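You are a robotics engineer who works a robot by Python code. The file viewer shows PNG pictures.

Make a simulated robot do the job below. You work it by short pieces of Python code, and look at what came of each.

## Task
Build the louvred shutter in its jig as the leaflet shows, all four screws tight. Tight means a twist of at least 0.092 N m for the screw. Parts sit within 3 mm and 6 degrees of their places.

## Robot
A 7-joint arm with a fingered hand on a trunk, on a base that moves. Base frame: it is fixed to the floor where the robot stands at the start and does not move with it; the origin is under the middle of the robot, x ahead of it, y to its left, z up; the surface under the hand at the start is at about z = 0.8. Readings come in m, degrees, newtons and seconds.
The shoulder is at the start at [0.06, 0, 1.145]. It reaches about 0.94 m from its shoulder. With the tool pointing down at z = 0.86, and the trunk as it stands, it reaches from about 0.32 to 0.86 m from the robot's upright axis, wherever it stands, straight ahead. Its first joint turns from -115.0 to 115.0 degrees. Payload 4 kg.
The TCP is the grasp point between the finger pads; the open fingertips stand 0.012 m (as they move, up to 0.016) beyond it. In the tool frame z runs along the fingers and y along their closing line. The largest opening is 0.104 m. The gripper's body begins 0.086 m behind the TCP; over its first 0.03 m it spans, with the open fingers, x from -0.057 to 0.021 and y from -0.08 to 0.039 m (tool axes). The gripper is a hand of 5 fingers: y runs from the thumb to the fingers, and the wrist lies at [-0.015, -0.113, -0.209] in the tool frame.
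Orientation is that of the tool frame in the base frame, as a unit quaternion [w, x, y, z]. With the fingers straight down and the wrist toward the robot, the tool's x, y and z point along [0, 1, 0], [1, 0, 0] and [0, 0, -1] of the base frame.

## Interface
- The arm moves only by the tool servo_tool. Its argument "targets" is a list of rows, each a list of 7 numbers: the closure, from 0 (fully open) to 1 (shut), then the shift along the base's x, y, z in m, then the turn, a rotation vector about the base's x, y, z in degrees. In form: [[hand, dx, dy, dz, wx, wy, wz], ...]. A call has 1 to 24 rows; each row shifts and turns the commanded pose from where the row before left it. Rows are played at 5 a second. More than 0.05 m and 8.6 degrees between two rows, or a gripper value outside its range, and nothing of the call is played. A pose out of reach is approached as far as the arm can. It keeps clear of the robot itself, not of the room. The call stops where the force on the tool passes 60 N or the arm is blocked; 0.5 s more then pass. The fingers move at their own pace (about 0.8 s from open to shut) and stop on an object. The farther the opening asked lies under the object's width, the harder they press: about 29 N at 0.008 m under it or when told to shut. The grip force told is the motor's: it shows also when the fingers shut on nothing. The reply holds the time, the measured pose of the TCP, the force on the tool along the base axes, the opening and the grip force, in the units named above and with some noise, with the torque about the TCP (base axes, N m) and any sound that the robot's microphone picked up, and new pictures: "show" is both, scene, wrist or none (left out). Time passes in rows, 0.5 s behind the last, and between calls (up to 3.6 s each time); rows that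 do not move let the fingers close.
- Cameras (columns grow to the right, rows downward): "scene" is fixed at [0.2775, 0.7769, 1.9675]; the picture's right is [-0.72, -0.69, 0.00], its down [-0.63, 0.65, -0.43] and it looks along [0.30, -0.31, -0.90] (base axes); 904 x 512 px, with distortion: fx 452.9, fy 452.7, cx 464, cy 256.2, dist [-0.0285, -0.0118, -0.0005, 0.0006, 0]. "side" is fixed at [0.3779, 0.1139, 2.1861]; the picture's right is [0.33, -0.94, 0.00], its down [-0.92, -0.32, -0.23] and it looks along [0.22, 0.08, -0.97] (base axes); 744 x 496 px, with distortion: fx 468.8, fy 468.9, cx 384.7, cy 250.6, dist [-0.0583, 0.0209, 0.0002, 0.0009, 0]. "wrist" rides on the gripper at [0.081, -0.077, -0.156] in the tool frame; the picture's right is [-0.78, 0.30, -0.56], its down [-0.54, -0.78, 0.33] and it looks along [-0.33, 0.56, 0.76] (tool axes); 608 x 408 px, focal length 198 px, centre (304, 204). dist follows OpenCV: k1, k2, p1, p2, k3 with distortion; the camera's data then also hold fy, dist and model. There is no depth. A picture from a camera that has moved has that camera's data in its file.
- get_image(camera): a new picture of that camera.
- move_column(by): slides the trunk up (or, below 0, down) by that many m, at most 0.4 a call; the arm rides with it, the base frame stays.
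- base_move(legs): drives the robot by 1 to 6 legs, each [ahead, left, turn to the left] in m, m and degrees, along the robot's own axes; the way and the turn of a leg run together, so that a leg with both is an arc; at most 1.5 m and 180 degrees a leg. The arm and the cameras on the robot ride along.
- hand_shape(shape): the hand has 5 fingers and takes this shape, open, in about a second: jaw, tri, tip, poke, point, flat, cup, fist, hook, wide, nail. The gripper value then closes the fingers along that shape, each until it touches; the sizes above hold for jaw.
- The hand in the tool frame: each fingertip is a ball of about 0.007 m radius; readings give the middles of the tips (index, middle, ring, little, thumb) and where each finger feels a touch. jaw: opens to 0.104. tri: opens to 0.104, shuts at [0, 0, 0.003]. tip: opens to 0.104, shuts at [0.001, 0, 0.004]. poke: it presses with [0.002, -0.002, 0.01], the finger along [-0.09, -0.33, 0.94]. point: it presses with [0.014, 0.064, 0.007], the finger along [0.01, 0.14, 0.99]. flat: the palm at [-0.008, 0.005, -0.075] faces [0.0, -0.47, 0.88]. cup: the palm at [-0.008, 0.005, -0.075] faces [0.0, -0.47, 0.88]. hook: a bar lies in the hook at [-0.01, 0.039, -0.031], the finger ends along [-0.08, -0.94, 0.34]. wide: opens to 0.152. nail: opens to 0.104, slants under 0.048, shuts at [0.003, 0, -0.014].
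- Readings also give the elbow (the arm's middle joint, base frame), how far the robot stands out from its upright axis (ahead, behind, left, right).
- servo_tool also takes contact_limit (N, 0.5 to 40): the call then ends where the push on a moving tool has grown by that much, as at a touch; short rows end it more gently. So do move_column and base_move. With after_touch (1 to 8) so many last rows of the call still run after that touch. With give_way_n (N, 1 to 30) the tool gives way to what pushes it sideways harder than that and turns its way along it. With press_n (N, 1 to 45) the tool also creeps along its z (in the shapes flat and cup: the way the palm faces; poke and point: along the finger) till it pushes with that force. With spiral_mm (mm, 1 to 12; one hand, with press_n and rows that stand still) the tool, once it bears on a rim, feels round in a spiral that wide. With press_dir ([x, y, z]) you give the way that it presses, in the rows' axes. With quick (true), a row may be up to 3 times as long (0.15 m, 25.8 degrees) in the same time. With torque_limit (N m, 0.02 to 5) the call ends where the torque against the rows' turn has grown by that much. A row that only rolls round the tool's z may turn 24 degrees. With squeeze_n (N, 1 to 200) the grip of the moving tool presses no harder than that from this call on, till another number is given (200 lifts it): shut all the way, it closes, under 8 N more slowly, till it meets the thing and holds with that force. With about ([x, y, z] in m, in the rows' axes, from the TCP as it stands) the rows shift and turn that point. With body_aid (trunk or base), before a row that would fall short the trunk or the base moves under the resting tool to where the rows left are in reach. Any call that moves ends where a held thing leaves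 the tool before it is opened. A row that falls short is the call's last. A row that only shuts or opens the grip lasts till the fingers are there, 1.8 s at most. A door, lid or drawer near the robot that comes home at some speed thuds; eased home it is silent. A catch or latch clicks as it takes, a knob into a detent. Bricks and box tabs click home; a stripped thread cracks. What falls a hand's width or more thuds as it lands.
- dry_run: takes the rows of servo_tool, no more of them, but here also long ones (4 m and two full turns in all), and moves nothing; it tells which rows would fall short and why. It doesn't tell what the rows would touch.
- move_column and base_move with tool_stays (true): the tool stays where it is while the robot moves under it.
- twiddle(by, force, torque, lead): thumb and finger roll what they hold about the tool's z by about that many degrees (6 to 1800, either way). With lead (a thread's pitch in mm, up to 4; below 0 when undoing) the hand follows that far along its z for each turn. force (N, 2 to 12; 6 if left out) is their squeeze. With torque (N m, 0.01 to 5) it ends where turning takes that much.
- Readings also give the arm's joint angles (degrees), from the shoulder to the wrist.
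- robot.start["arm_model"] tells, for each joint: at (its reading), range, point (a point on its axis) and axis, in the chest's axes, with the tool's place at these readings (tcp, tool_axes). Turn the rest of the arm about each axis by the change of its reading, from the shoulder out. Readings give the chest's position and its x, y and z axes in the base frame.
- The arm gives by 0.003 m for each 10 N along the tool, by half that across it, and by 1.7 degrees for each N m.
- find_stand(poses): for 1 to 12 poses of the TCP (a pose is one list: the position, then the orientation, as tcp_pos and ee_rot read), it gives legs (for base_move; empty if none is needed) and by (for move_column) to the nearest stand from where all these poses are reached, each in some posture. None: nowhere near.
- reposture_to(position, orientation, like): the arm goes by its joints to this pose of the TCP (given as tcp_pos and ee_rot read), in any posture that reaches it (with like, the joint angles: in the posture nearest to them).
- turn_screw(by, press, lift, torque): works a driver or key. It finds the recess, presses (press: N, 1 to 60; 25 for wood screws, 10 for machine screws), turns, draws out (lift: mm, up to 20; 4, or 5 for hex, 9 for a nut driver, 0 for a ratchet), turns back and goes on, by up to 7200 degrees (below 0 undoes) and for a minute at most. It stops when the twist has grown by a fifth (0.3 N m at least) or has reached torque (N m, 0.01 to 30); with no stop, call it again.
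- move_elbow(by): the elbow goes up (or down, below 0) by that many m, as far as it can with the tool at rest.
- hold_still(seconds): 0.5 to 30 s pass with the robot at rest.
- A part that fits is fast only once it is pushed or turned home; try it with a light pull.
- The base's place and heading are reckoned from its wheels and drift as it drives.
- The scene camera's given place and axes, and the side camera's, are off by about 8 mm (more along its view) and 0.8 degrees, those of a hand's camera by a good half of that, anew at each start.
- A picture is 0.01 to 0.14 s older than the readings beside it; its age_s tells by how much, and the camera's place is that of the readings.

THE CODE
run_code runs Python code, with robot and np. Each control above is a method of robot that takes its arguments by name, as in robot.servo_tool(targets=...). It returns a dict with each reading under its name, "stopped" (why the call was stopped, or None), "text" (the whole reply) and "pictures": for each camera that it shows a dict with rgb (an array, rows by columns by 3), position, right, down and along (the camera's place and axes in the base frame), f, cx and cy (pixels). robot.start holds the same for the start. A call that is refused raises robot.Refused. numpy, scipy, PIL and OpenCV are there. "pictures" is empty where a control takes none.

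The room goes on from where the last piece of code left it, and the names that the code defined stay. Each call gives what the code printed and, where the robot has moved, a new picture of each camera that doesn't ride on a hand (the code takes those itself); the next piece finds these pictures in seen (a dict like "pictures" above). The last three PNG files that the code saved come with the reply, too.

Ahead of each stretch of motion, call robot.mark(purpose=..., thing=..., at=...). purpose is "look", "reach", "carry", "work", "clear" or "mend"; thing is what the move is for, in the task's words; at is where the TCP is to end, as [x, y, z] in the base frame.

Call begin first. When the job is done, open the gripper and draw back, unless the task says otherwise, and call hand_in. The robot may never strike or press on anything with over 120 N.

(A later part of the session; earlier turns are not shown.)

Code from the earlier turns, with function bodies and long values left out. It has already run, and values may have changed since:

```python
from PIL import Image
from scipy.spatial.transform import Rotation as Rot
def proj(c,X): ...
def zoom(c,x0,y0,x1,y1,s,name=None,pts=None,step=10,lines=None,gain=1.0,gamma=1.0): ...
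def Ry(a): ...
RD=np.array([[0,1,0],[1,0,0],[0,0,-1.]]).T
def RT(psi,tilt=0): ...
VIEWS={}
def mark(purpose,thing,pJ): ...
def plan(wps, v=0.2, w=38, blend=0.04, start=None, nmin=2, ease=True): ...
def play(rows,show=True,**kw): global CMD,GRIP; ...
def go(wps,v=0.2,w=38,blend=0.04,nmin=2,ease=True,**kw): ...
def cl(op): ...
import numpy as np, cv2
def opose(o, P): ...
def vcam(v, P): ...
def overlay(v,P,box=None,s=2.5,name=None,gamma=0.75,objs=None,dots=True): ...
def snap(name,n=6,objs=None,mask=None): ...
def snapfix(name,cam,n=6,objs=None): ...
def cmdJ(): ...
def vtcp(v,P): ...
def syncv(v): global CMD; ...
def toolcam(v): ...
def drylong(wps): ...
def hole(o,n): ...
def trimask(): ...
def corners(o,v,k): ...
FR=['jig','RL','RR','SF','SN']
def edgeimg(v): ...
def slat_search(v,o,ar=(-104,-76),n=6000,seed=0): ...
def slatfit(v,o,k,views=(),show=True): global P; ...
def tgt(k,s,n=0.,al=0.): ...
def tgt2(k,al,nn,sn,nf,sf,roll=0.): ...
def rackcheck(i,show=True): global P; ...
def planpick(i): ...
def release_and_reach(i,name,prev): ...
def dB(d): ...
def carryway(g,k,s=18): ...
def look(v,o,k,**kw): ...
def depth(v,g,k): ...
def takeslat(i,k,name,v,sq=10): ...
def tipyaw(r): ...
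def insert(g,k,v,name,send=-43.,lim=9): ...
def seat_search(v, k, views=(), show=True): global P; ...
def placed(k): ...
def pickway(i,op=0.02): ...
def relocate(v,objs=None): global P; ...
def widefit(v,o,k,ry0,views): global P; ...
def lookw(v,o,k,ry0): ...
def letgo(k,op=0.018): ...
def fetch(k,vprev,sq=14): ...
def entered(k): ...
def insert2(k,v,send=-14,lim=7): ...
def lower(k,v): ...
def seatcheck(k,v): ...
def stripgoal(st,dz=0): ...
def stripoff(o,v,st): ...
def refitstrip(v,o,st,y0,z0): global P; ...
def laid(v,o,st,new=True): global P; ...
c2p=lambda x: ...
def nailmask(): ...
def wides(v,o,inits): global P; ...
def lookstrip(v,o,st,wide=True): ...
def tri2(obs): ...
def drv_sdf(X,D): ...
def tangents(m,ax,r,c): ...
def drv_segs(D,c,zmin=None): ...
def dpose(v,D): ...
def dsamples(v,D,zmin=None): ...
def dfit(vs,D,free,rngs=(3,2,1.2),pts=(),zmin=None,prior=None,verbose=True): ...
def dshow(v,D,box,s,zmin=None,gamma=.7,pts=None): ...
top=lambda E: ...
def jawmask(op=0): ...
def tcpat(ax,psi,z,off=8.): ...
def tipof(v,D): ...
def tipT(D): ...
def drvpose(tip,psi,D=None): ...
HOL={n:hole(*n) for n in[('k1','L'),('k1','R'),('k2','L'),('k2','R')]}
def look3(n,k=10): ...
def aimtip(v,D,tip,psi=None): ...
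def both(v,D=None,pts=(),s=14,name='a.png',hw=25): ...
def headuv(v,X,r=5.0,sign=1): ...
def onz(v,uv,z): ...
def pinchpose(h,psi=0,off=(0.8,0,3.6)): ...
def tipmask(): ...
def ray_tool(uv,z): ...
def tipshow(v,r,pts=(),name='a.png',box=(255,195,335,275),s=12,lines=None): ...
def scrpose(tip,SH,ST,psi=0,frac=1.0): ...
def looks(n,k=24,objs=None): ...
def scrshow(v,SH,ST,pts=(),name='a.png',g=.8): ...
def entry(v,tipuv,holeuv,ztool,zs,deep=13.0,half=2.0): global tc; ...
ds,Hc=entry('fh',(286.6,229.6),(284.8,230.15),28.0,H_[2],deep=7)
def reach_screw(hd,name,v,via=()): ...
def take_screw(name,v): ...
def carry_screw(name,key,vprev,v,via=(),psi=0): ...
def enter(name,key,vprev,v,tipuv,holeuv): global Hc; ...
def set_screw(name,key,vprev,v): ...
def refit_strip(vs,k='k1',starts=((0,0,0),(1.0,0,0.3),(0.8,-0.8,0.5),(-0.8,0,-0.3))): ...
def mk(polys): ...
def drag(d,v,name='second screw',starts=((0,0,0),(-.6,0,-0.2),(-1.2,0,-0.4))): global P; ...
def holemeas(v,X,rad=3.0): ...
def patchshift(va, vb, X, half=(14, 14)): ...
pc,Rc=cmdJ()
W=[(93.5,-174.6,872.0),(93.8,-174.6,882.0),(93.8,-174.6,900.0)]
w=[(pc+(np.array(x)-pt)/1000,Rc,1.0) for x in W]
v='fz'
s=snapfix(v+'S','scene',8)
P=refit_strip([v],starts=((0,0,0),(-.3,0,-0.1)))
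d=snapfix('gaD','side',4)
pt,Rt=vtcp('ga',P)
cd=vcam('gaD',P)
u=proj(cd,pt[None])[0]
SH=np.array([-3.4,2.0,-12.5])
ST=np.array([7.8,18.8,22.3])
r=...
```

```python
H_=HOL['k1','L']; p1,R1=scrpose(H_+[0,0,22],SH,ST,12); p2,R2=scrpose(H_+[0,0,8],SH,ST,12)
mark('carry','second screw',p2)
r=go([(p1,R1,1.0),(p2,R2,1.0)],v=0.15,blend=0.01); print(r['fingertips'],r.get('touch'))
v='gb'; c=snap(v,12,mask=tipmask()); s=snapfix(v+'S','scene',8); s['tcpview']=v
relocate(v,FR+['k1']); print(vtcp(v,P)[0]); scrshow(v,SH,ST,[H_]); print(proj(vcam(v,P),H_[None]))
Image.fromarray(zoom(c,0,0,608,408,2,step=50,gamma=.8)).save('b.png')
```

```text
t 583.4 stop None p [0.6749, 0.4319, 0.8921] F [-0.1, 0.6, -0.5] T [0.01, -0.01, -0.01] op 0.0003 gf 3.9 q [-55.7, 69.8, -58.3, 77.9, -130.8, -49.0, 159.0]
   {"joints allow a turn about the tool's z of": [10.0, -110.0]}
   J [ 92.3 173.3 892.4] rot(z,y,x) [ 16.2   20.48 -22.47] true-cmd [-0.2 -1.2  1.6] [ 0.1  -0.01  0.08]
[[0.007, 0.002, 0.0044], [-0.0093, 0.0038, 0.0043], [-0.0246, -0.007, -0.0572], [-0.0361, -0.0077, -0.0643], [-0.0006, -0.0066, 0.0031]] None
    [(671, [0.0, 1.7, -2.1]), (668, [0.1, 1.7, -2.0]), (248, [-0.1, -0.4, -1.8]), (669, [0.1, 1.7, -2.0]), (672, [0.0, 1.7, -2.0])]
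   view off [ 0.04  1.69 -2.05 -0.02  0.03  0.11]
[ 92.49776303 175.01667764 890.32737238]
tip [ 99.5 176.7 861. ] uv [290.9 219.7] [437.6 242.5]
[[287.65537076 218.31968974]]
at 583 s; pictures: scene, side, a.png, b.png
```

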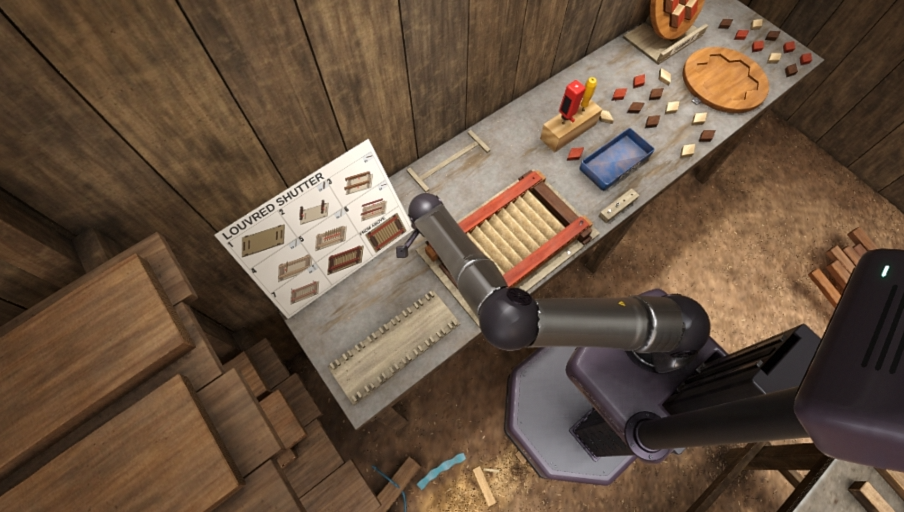

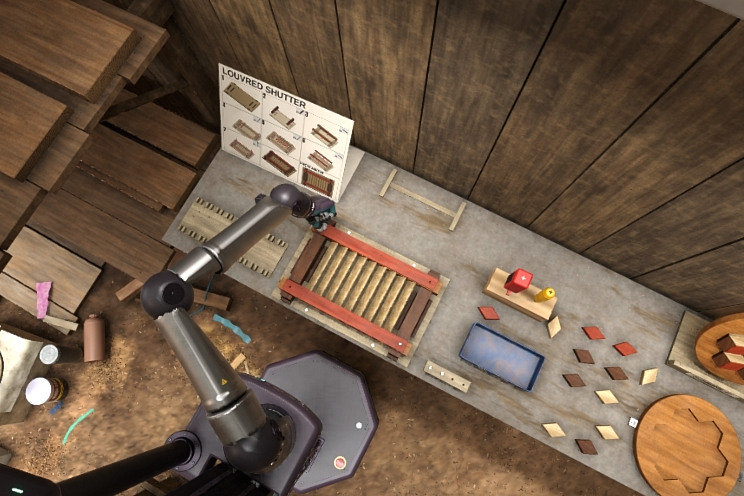

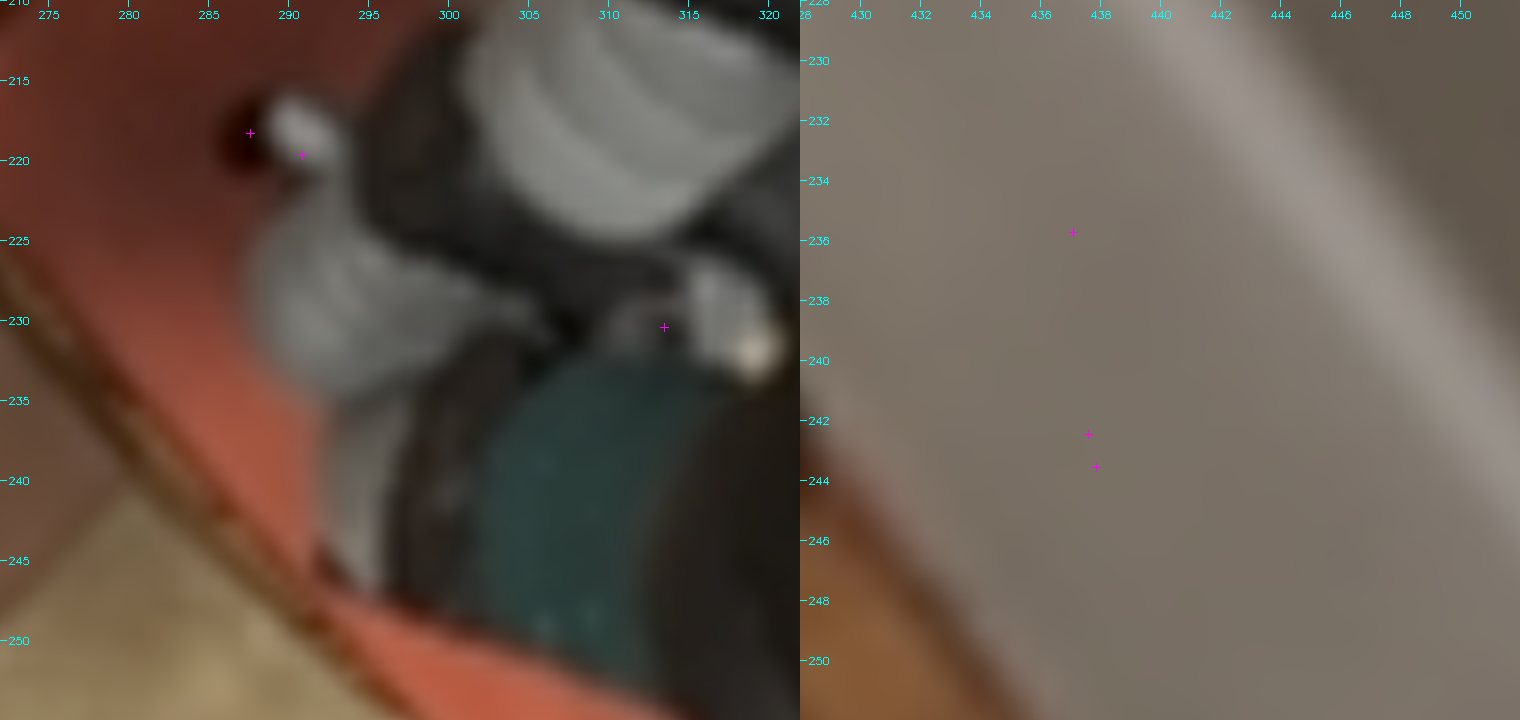

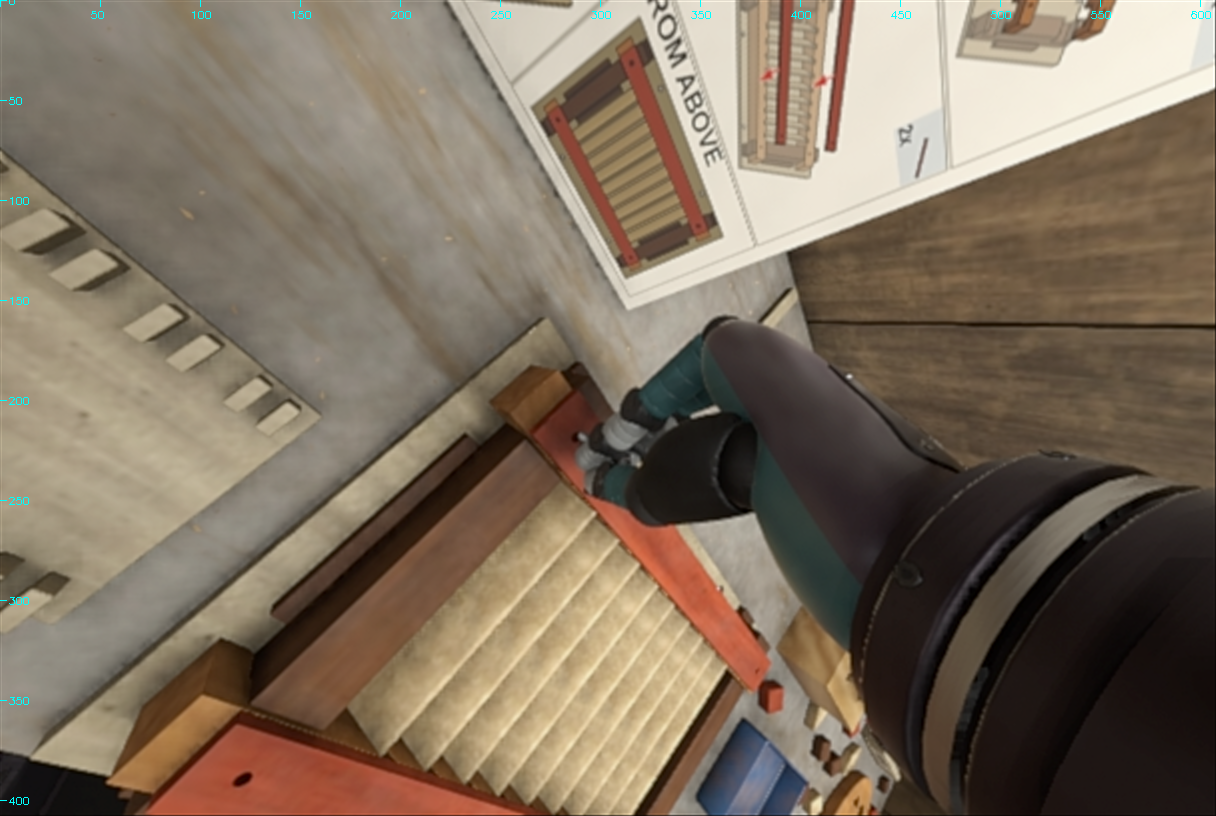

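```python
d=snapfix('gbD','side',30); d['tcpview']='gb'; c=snap('gb',30,mask=tipmask()); relocate('gb',FR+['k1'])
pt,Rt=vtcp('gb',P); cd=vcam('gbD',P); u=np.round(proj(cd,H_[None])[0]); tc=toolcam('gb')
Ts=[ray_tool((290.3,217.7),z) for z in(17,19,21,23,25)]
for T in Ts: print(T,np.round(pt+Rt@T,1),round(np.linalg.norm(T-SH),1))
print(np.round(pt+Rt@SH,1),H_,hole('SF','L'),hole('RL','R'))
Image.fromarray(np.hstack([zoom(d,u[0]-12,u[1]-14,u[0]+12,u[1]+10,30,step=2,gamma=.8,pts=proj(cd,np.array([pt+Rt@T for T in Ts[::2]]+[H_]))),zoom(c,280,208,304,232,30,step=2,gamma=.6)])).save('a.png')
overlay('gb',P,(235,175,335,275),10,'b.png',objs=['SF','k1','RL'])
```

```text
[(667, [0.0, 1.7, -2.1]), (664, [0.1, 1.7, -2.0]), (246, [-0.1, -0.4, -1.8]), (663, [0.1, 1.7, -2.0]), (667, [0.0, 1.7, -2.1])]
   view off [ 0.04  1.69 -2.05 -0.02  0.03  0.11]
[11.35 17.42 17.  ] [ 99.2 181.7 865.2] 36.4
[10.58 18.58 19.  ] [ 99.8 180.4 863.2] 38.2
[ 9.8  19.74 21.  ] [100.3 179.1 861.2] 40.1
[ 9.03 20.9  23.  ] [100.9 177.8 859.2] 42.1
[ 8.26 22.06 25.  ] [101.4 176.6 857.2] 44.1
[ 99.6 176.6 901.2] [ 99.57933791 176.10320188 853.42046915] [ 99.00193516 175.56077672 845.61690624] [ 98.28696363 175.35762187 827.51627297]
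at 583 s; pictures: a.png, b.png
```

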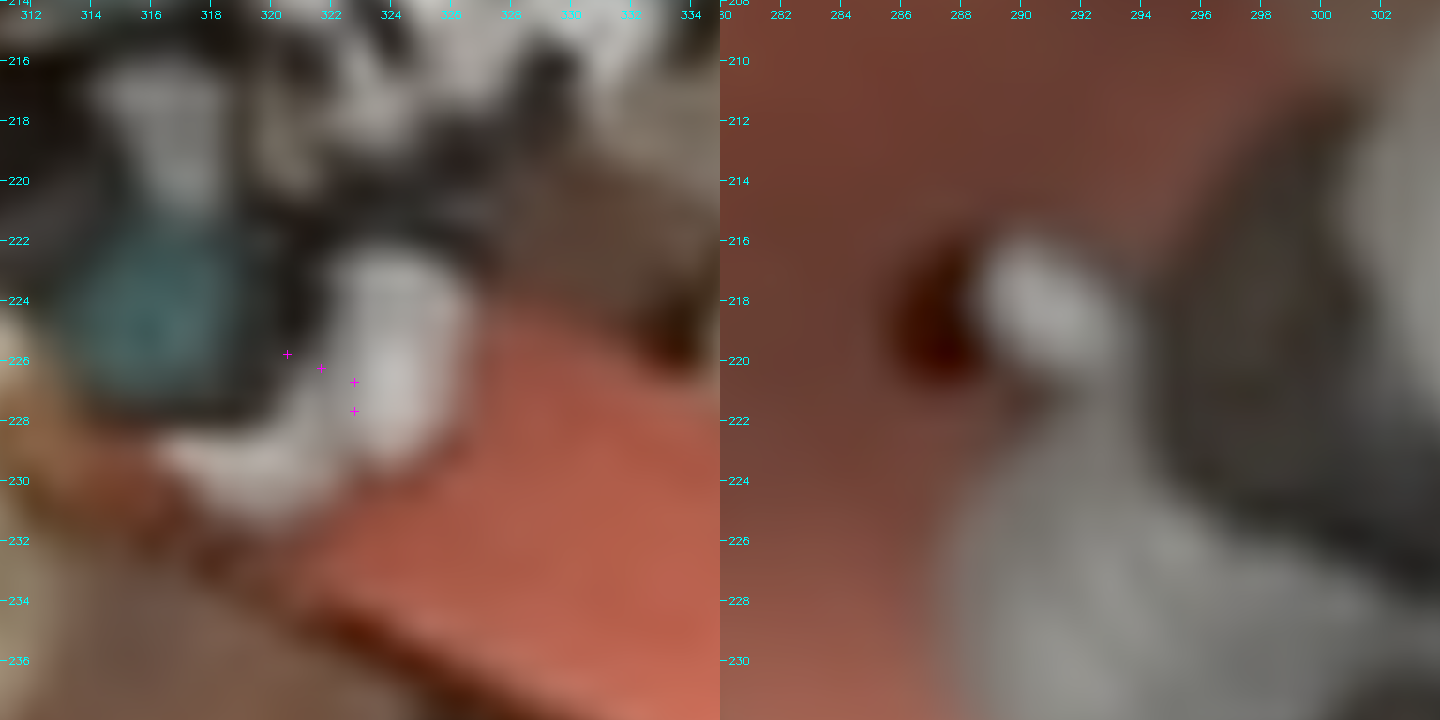

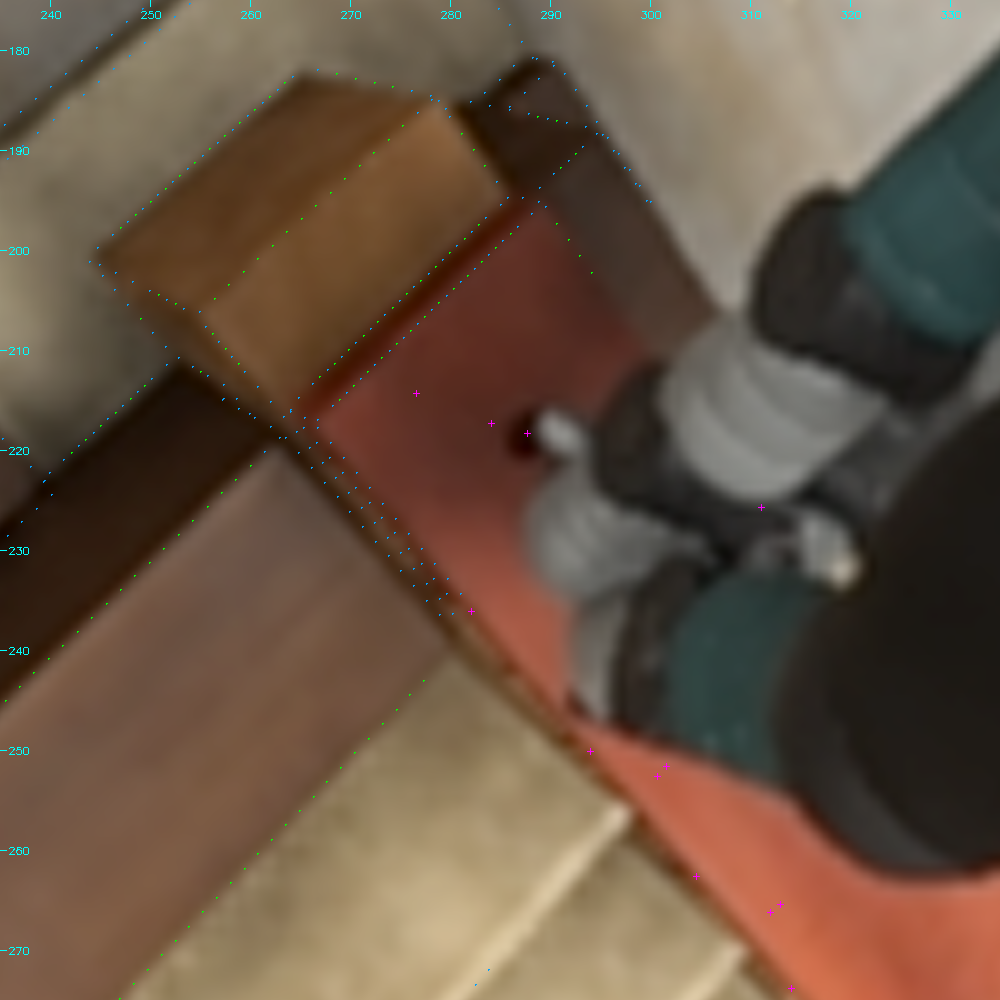

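```python
def enter2(name,key,vprev,v,tipuv,holeuv,ztool,stile,deep=12.5,over=0.8):
    global Hc
    ds,Hc=entry(vprev,tipuv,holeuv,ztool,HOL[key][2],deep=7); base=ds[3]-np.array([0,0,-0.007])
    d=np.r_[stile[:2]-Hc[:2],0]; n=np.linalg.norm(d); u=d/max(n,1e-6)*min(1,n/0.6); print('   offset to stile hole',np.round(d,2))
    a=d+over*u; b=d+0.3*over*u
    path=ds[:2]+[base+(a+[0,0,-4.5])/1000,base+(a+[0,0,-8.5])/1000,base+(b+[0,0,-deep])/1000]
    pc,Rc=cmdJ(); mark('carry',name,pc+path[-1])
    r=go([(pc+d_,Rc,1.0) for d_ in path],v=0.011,blend=0.0,ease=False); print(r['fingertips'],r.get('touch'))
    c=snap(v,10,mask=tipmask()); relocate(v,FR+['k1','k2']); print(vtcp(v,P)[0])
    Image.fromarray(np.hstack([zoom(VIEWS[x],280,208,325,248,16,step=5,gamma=.55) for x in(vprev,v)])).save('a.png'); return r
r=enter2('second screw',('k1','L'),'gb','gc',(290.3,217.7),(287.7,218.5),20.8,hole('SF','L'))
```

```text
point [100.3 179.3 861.4] tool [ 9.88 19.62 20.8 ] hole [ 99.5 175.9 853.4] ray [ 0.27 -0.64 -1.  ]
   offset to stile hole [-0.48 -0.34  0.  ]
t 585.8 stop None p [0.6738, 0.4275, 0.8724] F [-0.6, 1.2, 0.2] T [0.02, 0.01, -0.03] op 0.0003 gf 4.5 q [-55.0, 71.5, -57.2, 78.2, -129.4, -47.1, 158.2]
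   {"joints allow a turn about the tool's z of": [10.0, -110.0]}
   J [ 91.5 168.5 871.4] rot(z,y,x) [ 16.24  20.55 -22.49] true-cmd [ 0.5 -2.2  1.2] [0.1  0.07 0.08]
[[0.007, 0.002, 0.0044], [-0.0093, 0.0038, 0.0043], [-0.0246, -0.007, -0.0572], [-0.0361, -0.0077, -0.0643], [-0.0006, -0.0066, 0.0031]] None
    [(726, [-0.2, 1.9, -1.4]), (728, [-0.2, 1.9, -1.5]), (403, [-0.1, -1.9, -1.2]), (726, [-0.2, 1.9, -1.4]), (726, [-0.2, 1.9, -1.4])]
   view off [-0.17  1.85 -1.45 -0.05 -0.02  0.1 ]
[ 91.60198941 170.25713378 870.18899544]
at 592 s; pictures: scene, side, a.png
```

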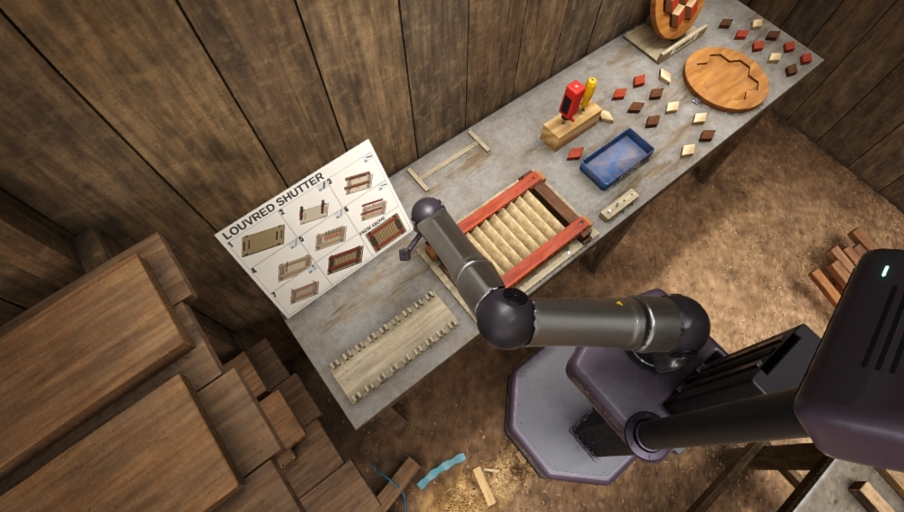

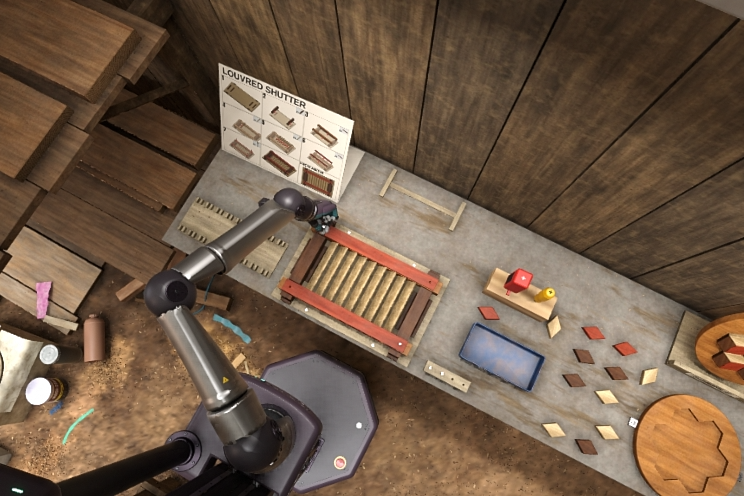

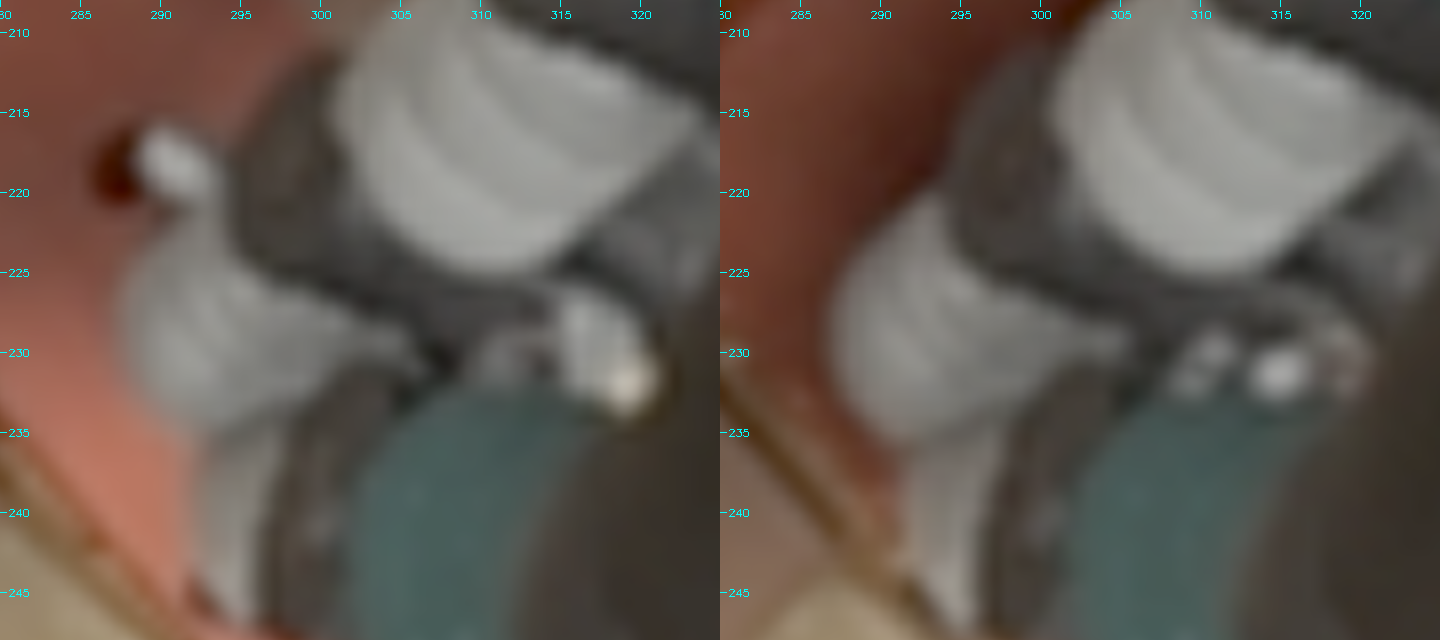

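```python
pt,Rt=vtcp('gc',P); print(Rt[:,1], [np.round(pt+Rt@(np.array(r['fingertips'][i])*1000),1) for i in(0,1,4)])
syncv('gc'); pc,Rc=cmdJ(); k=-Rt[2,1]
mark('clear','second screw',pc+[0,0.002,0.035])
ops=[0.0,0.006,0.012,0.018,0.024,0.030,0.032,0.032,0.032,0.032]
dz=[0.0012,0.0016,0.0013,0.0012,0.0012,0.001,0.002,0.006,0.010,0.010]
dy=[0.001,0.001]+[0]*8
rows=[[cl(o) if o>0 else 1.0,*map(float,dB([0,y,z])),0,0,0] for o,y,z in zip(ops,dy,dz)]
r=play(rows); print(r['fingertips'],r.get('touch'))
v='gd'; c=snap(v,12,mask=tipmask()); relocate(v,FR+['k1','k2']); cw=vcam(v,P)
Image.fromarray(zoom(c,245,175,335,255,12,step=10,gamma=.7,pts=proj(cw,np.array([Hc+[0,0,z] for z in(0,5,10,15,20,25)])))).save('a.png')
```

```text
[ 0.89889799  0.13070123 -0.41820998] [array([ 90. , 175.4, 863.6]), array([ 96. , 160.6, 867.5]), array([ 84.7, 167.7, 870.4])]
   seen-cmd [ 0.54 -0.42 -0.07] [0.05 0.05 0.18]
t 595.5 stop None p [0.6745, 0.4306, 0.9062] F [0.2, 1.0, 0.9] T [0.01, 0.05, -0.04] op 0.0328 gf 0.1 q [-56.4, 68.6, -59.9, 78.5, -130.7, -50.5, 158.2]
   {"joints allow a turn about the tool's z of": [10.0, -110.0]}
   J [ 91.5 170.4 906.6] rot(z,y,x) [ 16.23  20.53 -22.51] true-cmd [-0.1 -1.9  0.9] [ 0.02 -0.   -0.1 ]
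[[0.009, 0.0235, 0.0041], [-0.0089, 0.0226, 0.0038], [-0.0255, -0.0052, -0.055], [-0.0367, -0.0081, -0.0623], [-0.0001, -0.0235, 0.003]] None
    [(734, [-0.6, 2.4, -1.4]), (733, [-0.6, 2.4, -1.4]), (380, [-0.7, -1.1, -1.3]), (736, [-0.6, 2.4, -1.4]), (736, [-0.6, 2.4, -1.4])]
   view off [-0.64  2.38 -1.36 -0.03  0.02  0.12]
at 596 s; pictures: scene, side, a.png
```

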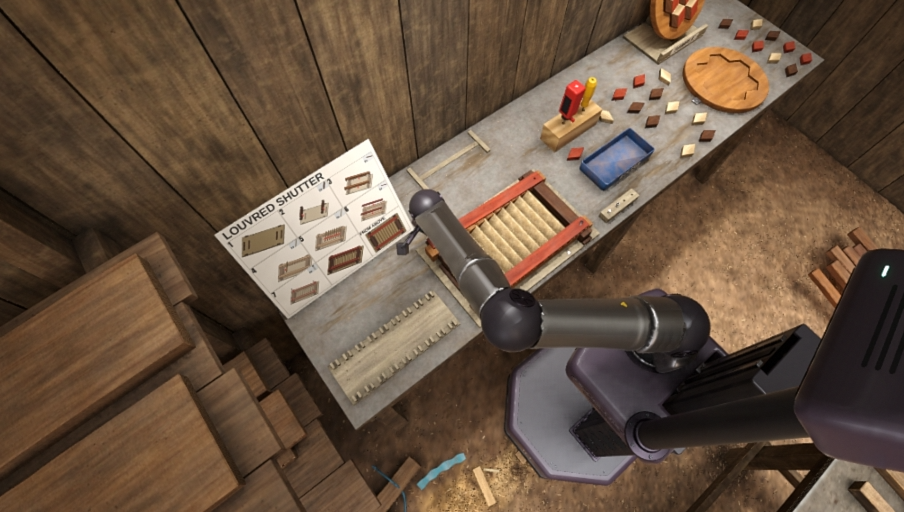

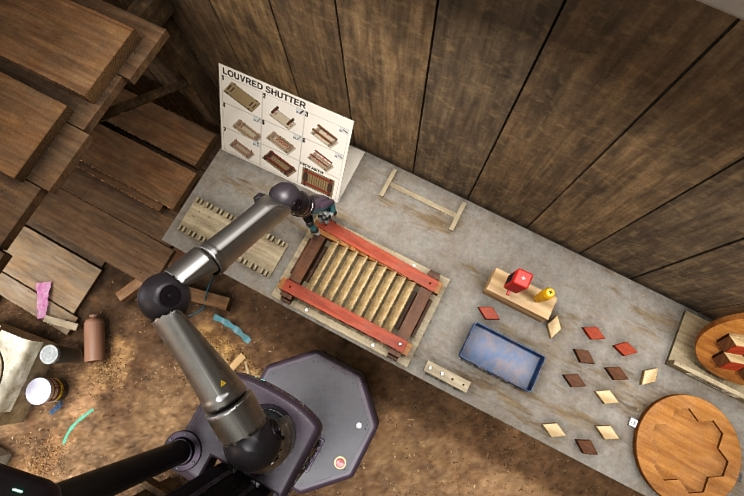

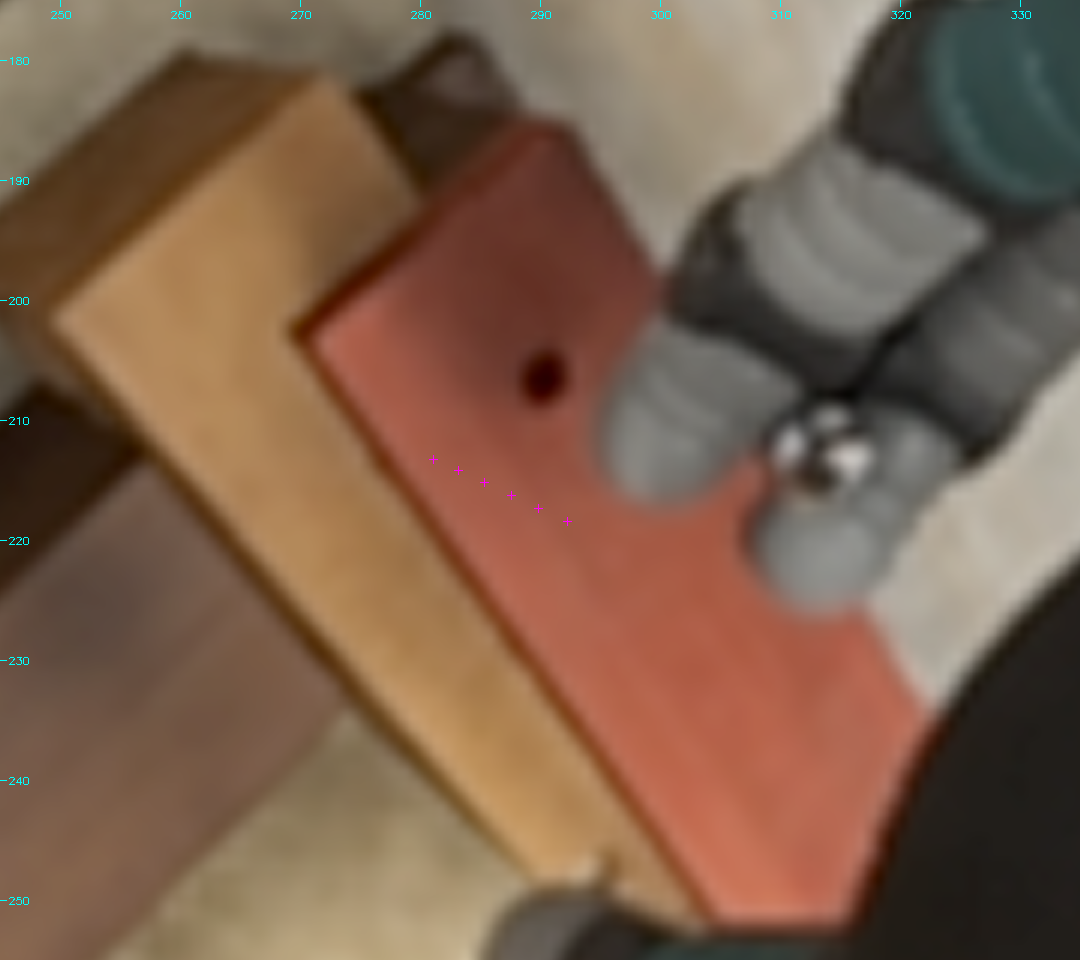

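```python
c=snap('gd',20,mask=tipmask()); d=snapfix('gdD','side',20); d['tcpview']='gd'; s=snapfix('gdS','scene',10); s['tcpview']='gd'
pt,Rt=vtcp('gd',P); cd=vcam('gdD',P); u=np.round(proj(cd,pt[None])[0])
Image.fromarray(np.hstack([zoom(c,290,190,335,235,16,step=5,gamma=.7),zoom(d,u[0]-12,u[1]-18,u[0]+24,u[1]+18,20,step=5,gamma=.8)])).save('a.png')
Image.fromarray(zoom(c,0,0,608,408,2,step=50,gamma=.8)).save('b.png')
tc=toolcam('gd')
for z in(-13,-10,-7,-4): print(ray_tool((313.7,212.5),z))
```

```text
[  2.56  18.73 -13.  ]
[  0.98  20.87 -10.  ]
[-0.61 23.01 -7.  ]
[-2.2  25.15 -4.  ]
at 596 s; pictures: a.png, b.png
```

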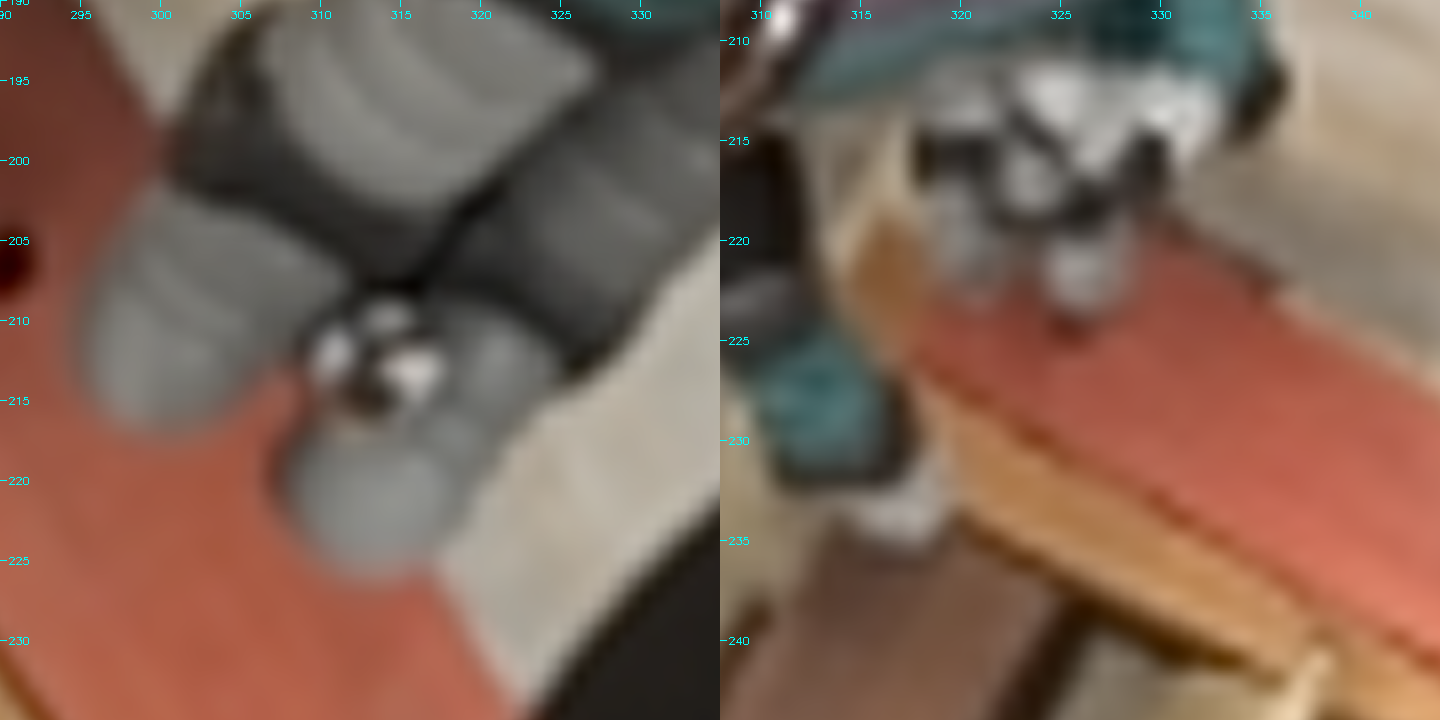

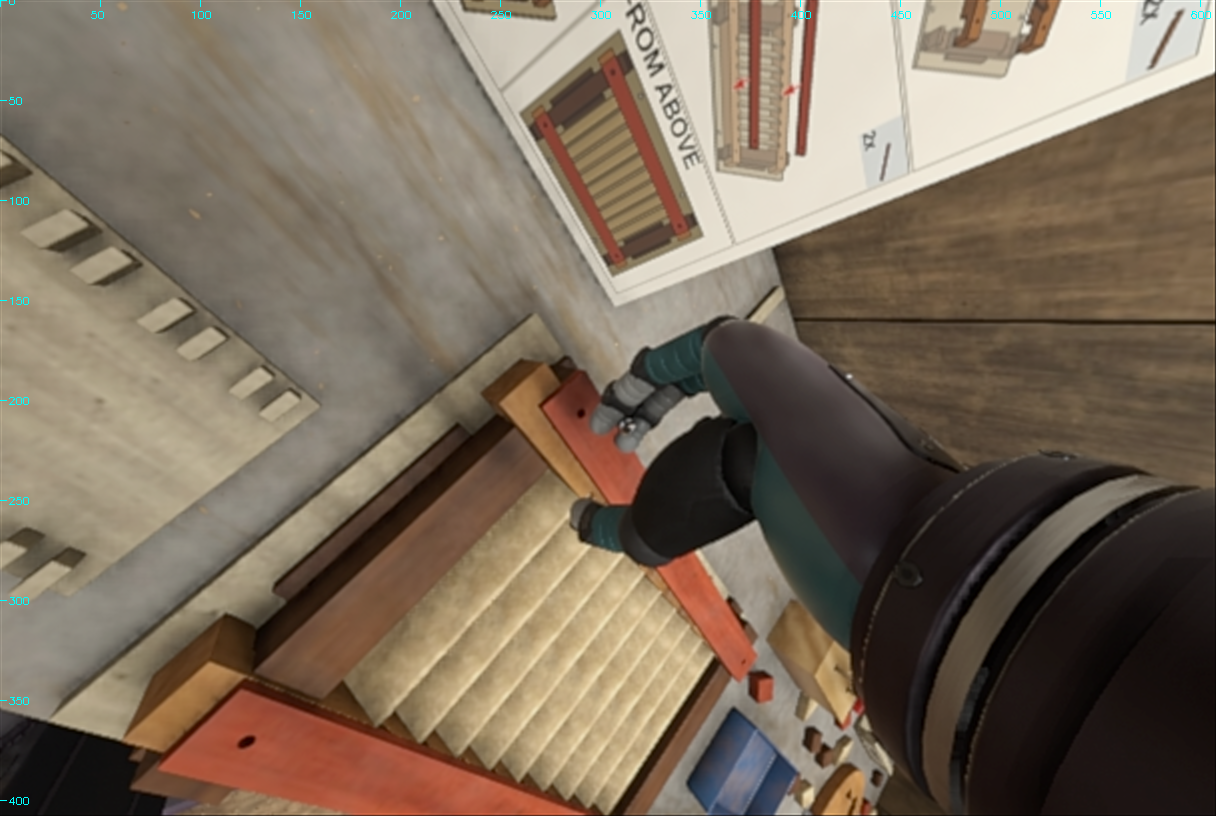

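```python
print(cl(0.001),cl(0.0))
mark('mend','second screw',cmdJ()[0])
r=play([[cl(o),0,0,0,0,0,0] for o in(0.024,0.016,0.009,0.004,0.0005,0.0005)]); print(r['fingertips'],r.get('touch'))
v='ge'; c=snap(v,12,mask=tipmask())
P=refit_strip(['gd'],starts=((7,0,-2.3),(7,1,-2.5),(8,0,-2.3),(6,0,-2.5)))
for k in 'x y z rx ry rz'.split(): P['vge.'+k]=P['vgd.'+k]
tipshow(v,r,box=(265,190,345,270))
```

```text
0.9903846153846154 1.0
t 600.1 stop None p [0.6747, 0.4304, 0.9063] F [-0.8, 0.3, -0.7] T [-0.01, 0.03, -0.02] op 0.0 gf 4.2 q [-56.4, 68.6, -59.9, 78.5, -130.7, -50.5, 158.2]
   {'mean force': [0.03, 0.03, -0.05], "joints allow a turn about the tool's z of": [10.0, -110.0]}
   J [ 91.5 170.3 906.5] rot(z,y,x) [ 16.22  20.53 -22.5 ] true-cmd [-0.1 -1.9  0.8] [ 0.03 -0.01 -0.11]
[[0.0091, 0.0049, 0.0036], [-0.009, 0.0056, 0.0035], [-0.0244, -0.0069, -0.055], [-0.0367, -0.0081, -0.0623], [0.0007, -0.0053, 0.0033]] None
761 [105.3, -1.22, -2.63] [[113.4, 173.9], [97.2, -176.3]] [[-0.6, 2.4, -1.3]]
747 [105.38, 1.7, -2.67] [[113.5, 176.8], [97.2, -173.4]] [[-0.6, 2.4, -1.3]]
759 [105.36, -1.23, -2.63] [[113.4, 173.9], [97.3, -176.3]] [[-0.6, 2.4, -1.3]]
761 [105.17, -1.23, -2.67] [[113.3, 173.9], [97.0, -176.3]] [[-0.6, 2.4, -1.3]]
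at 600 s; pictures: scene, side, a.png
```

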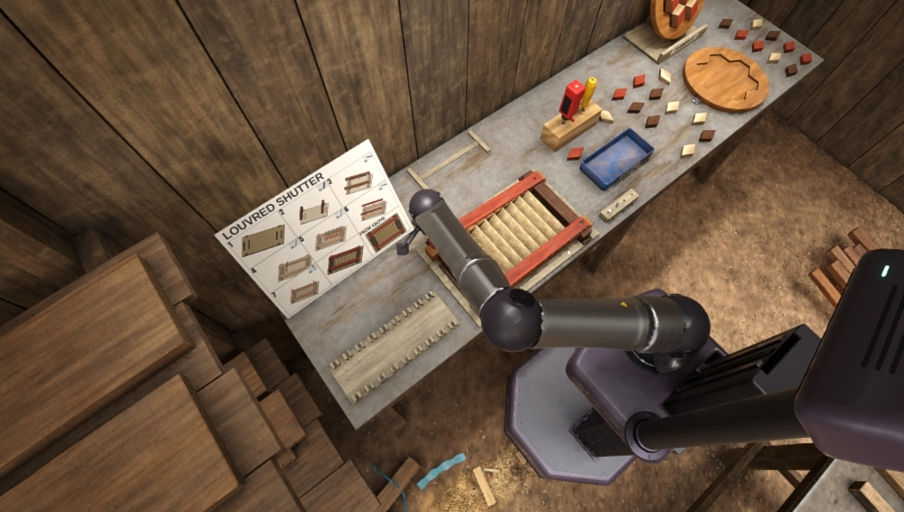

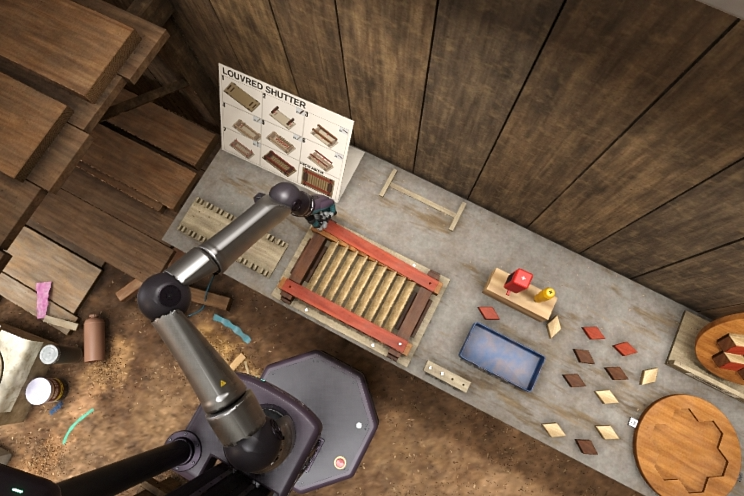

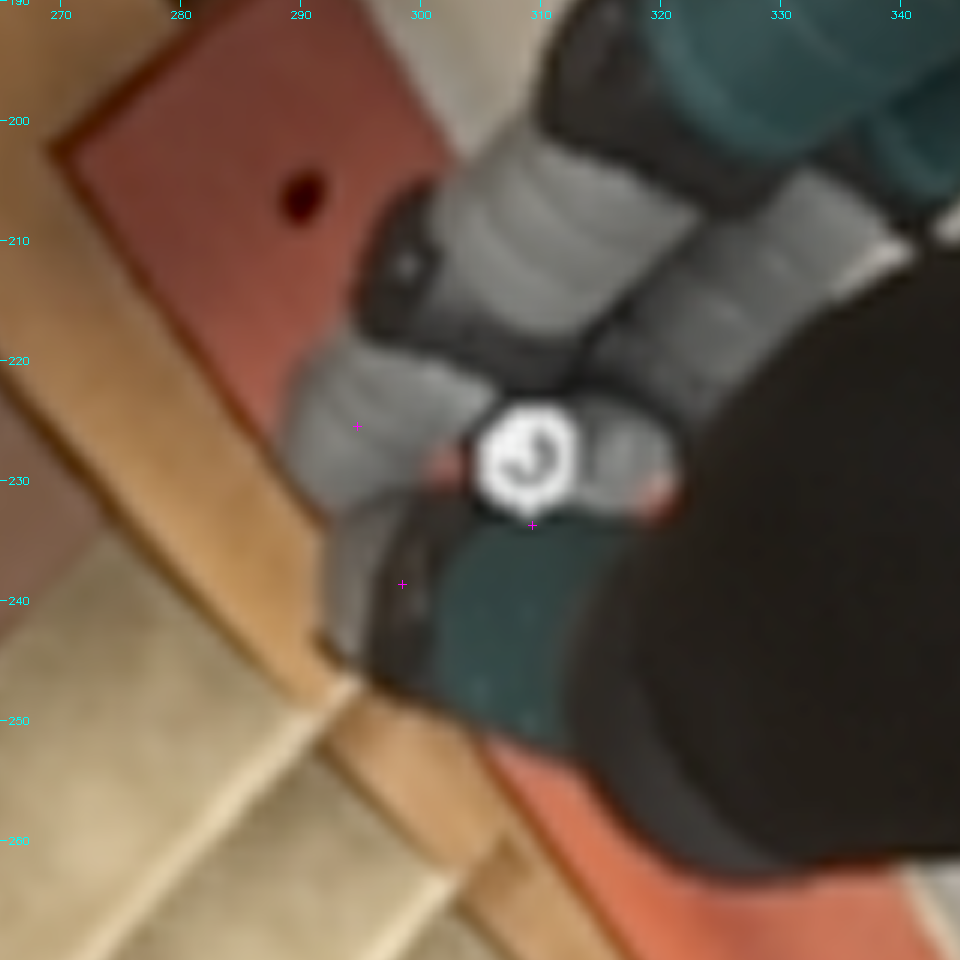

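```python
syncv('ge'); pc,Rc=cmdJ()
for psi in(0,15):
    w=[(np.array([0.0,0.19,0.915]),RT(psi,-8),None),(np.array([-0.160,0.170,0.900]),RT(psi),None),(np.array([-0.165,0.170,0.862]),RT(psi),None),(np.array([-0.140,0.170,0.862]),RT(psi),None),(np.array([-0.105,0.175,0.90]),Ry(6)@RT(psi,-10),None),(np.array([-0.105,0.175,0.866]),Ry(6)@RT(psi,-10),None)]
    print(psi,drylong([x[:2] for x in w])['text'][:300])
print(opose('RL',P)[0],opose('jig',P)[0])
```

```text
seen-cmd [-0.49  0.48 -0.46] [0.   0.01 0.02]
0 every row is in reach
fingertips at the last pose, as now bent (base frame): [[0.486, 0.464, 0.861], [0.484, 0.446, 0.864], [0.477, 0.442, 0.928], [0.476, 0.431, 0.936], [0.476, 0.456, 0.865]]
15 every row is in reach
fingertips at the last pose, as now bent (base frame): [[0.483, 0.465, 0.861], [0.486, 0.448, 0.864], [0.484, 0.44, 0.928], [0.485, 0.429, 0.935], [0.476, 0.455, 0.865]]
[  0.54073969 175.58519703 810.72703058] [  0.           0.         810.60105234]
at 600 s; pictures: scene, side
```

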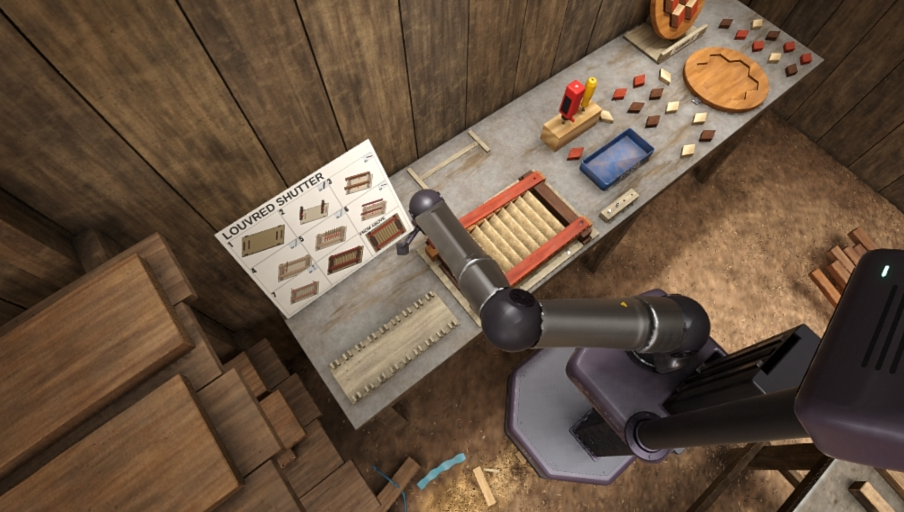

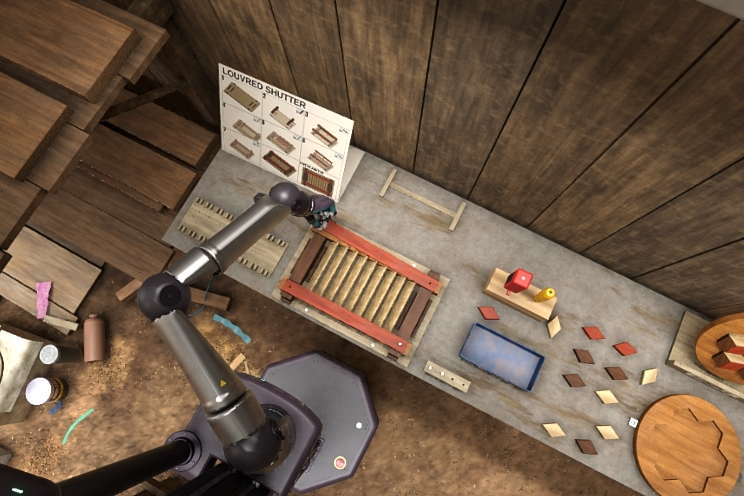

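```python
Rn=Ry(4)@RT(8,-6)
w=[(np.array([0.05,0.205,0.905]),Ry(18)@RT(12,-15),None),(np.array([-0.06,0.205,0.903]),Rn,None),(np.array([-0.112,0.176,0.900]),Rn,None)]
mark('carry','second screw',w[-1][0])
r=go(w,v=0.12,blend=0.03); print(r['fingertips'],r.get('touch'))
v='gf'; c=snap(v,12,mask=tipmask()); s=snapfix(v+'S','scene',12); s['tcpview']=v; d=snapfix(v+'D','side',12); d['tcpview']=v
relocate(v,FR+['k2']); pt,Rt=vtcp(v,P); print(pt)
ims=[]
for x in('S','D'):
    cc=vcam(v+x,P); u=np.round(proj(cc,pt[None])[0]); ims.append(zoom(VIEWS[v+x],u[0]-18,u[1]-18,u[0]+18,u[1]+18,20,step=5,gamma=.8,pts=proj(cc,np.array([pt+Rt@t for t in[(0,5,-8),(0,28,24),(5,9,30)]]))))
Image.fromarray(np.hstack(ims)).save('b.png'); tipshow(v,r,box=(265,190,345,270))
```

```text
t 603.1 stop None p [0.4733, 0.4575, 0.9022] F [-0.6, 0.2, -0.1] T [-0.01, 0.02, 0.01] op 0.0 gf 4.0 q [-42.9, 29.3, -7.7, 133.1, -120.3, 17.8, 145.2]
   {"joints allow a turn about the tool's z of": [200.0, -360.0]}
   J [-112.2  173.4  903.4] rot(z,y,x) [ 8.07  3.84 -5.93] true-cmd [-0.2 -2.6  3.4] [ 0.06 -0.18 -0.33]
[[0.0082, 0.0038, 0.004], [-0.0089, 0.0049, 0.0029], [-0.025, -0.006, -0.062], [-0.0357, -0.0076, -0.067], [-0.0006, -0.0036, 0.0022]] None
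    [(178, [-0.5, 2.4, -0.7]), (178, [-0.5, 2.4, -0.7]), (177, [-0.5, 2.3, -0.7]), (178, [-0.5, 2.4, -0.7]), (178, [-0.5, 2.4, -0.7])]
   view off [-0.47  2.41 -0.71  0.08  0.01 -0.01]
[-112.71636095  175.9921866   902.53687256]
at 603 s; pictures: scene, side, b.png, a.png
```

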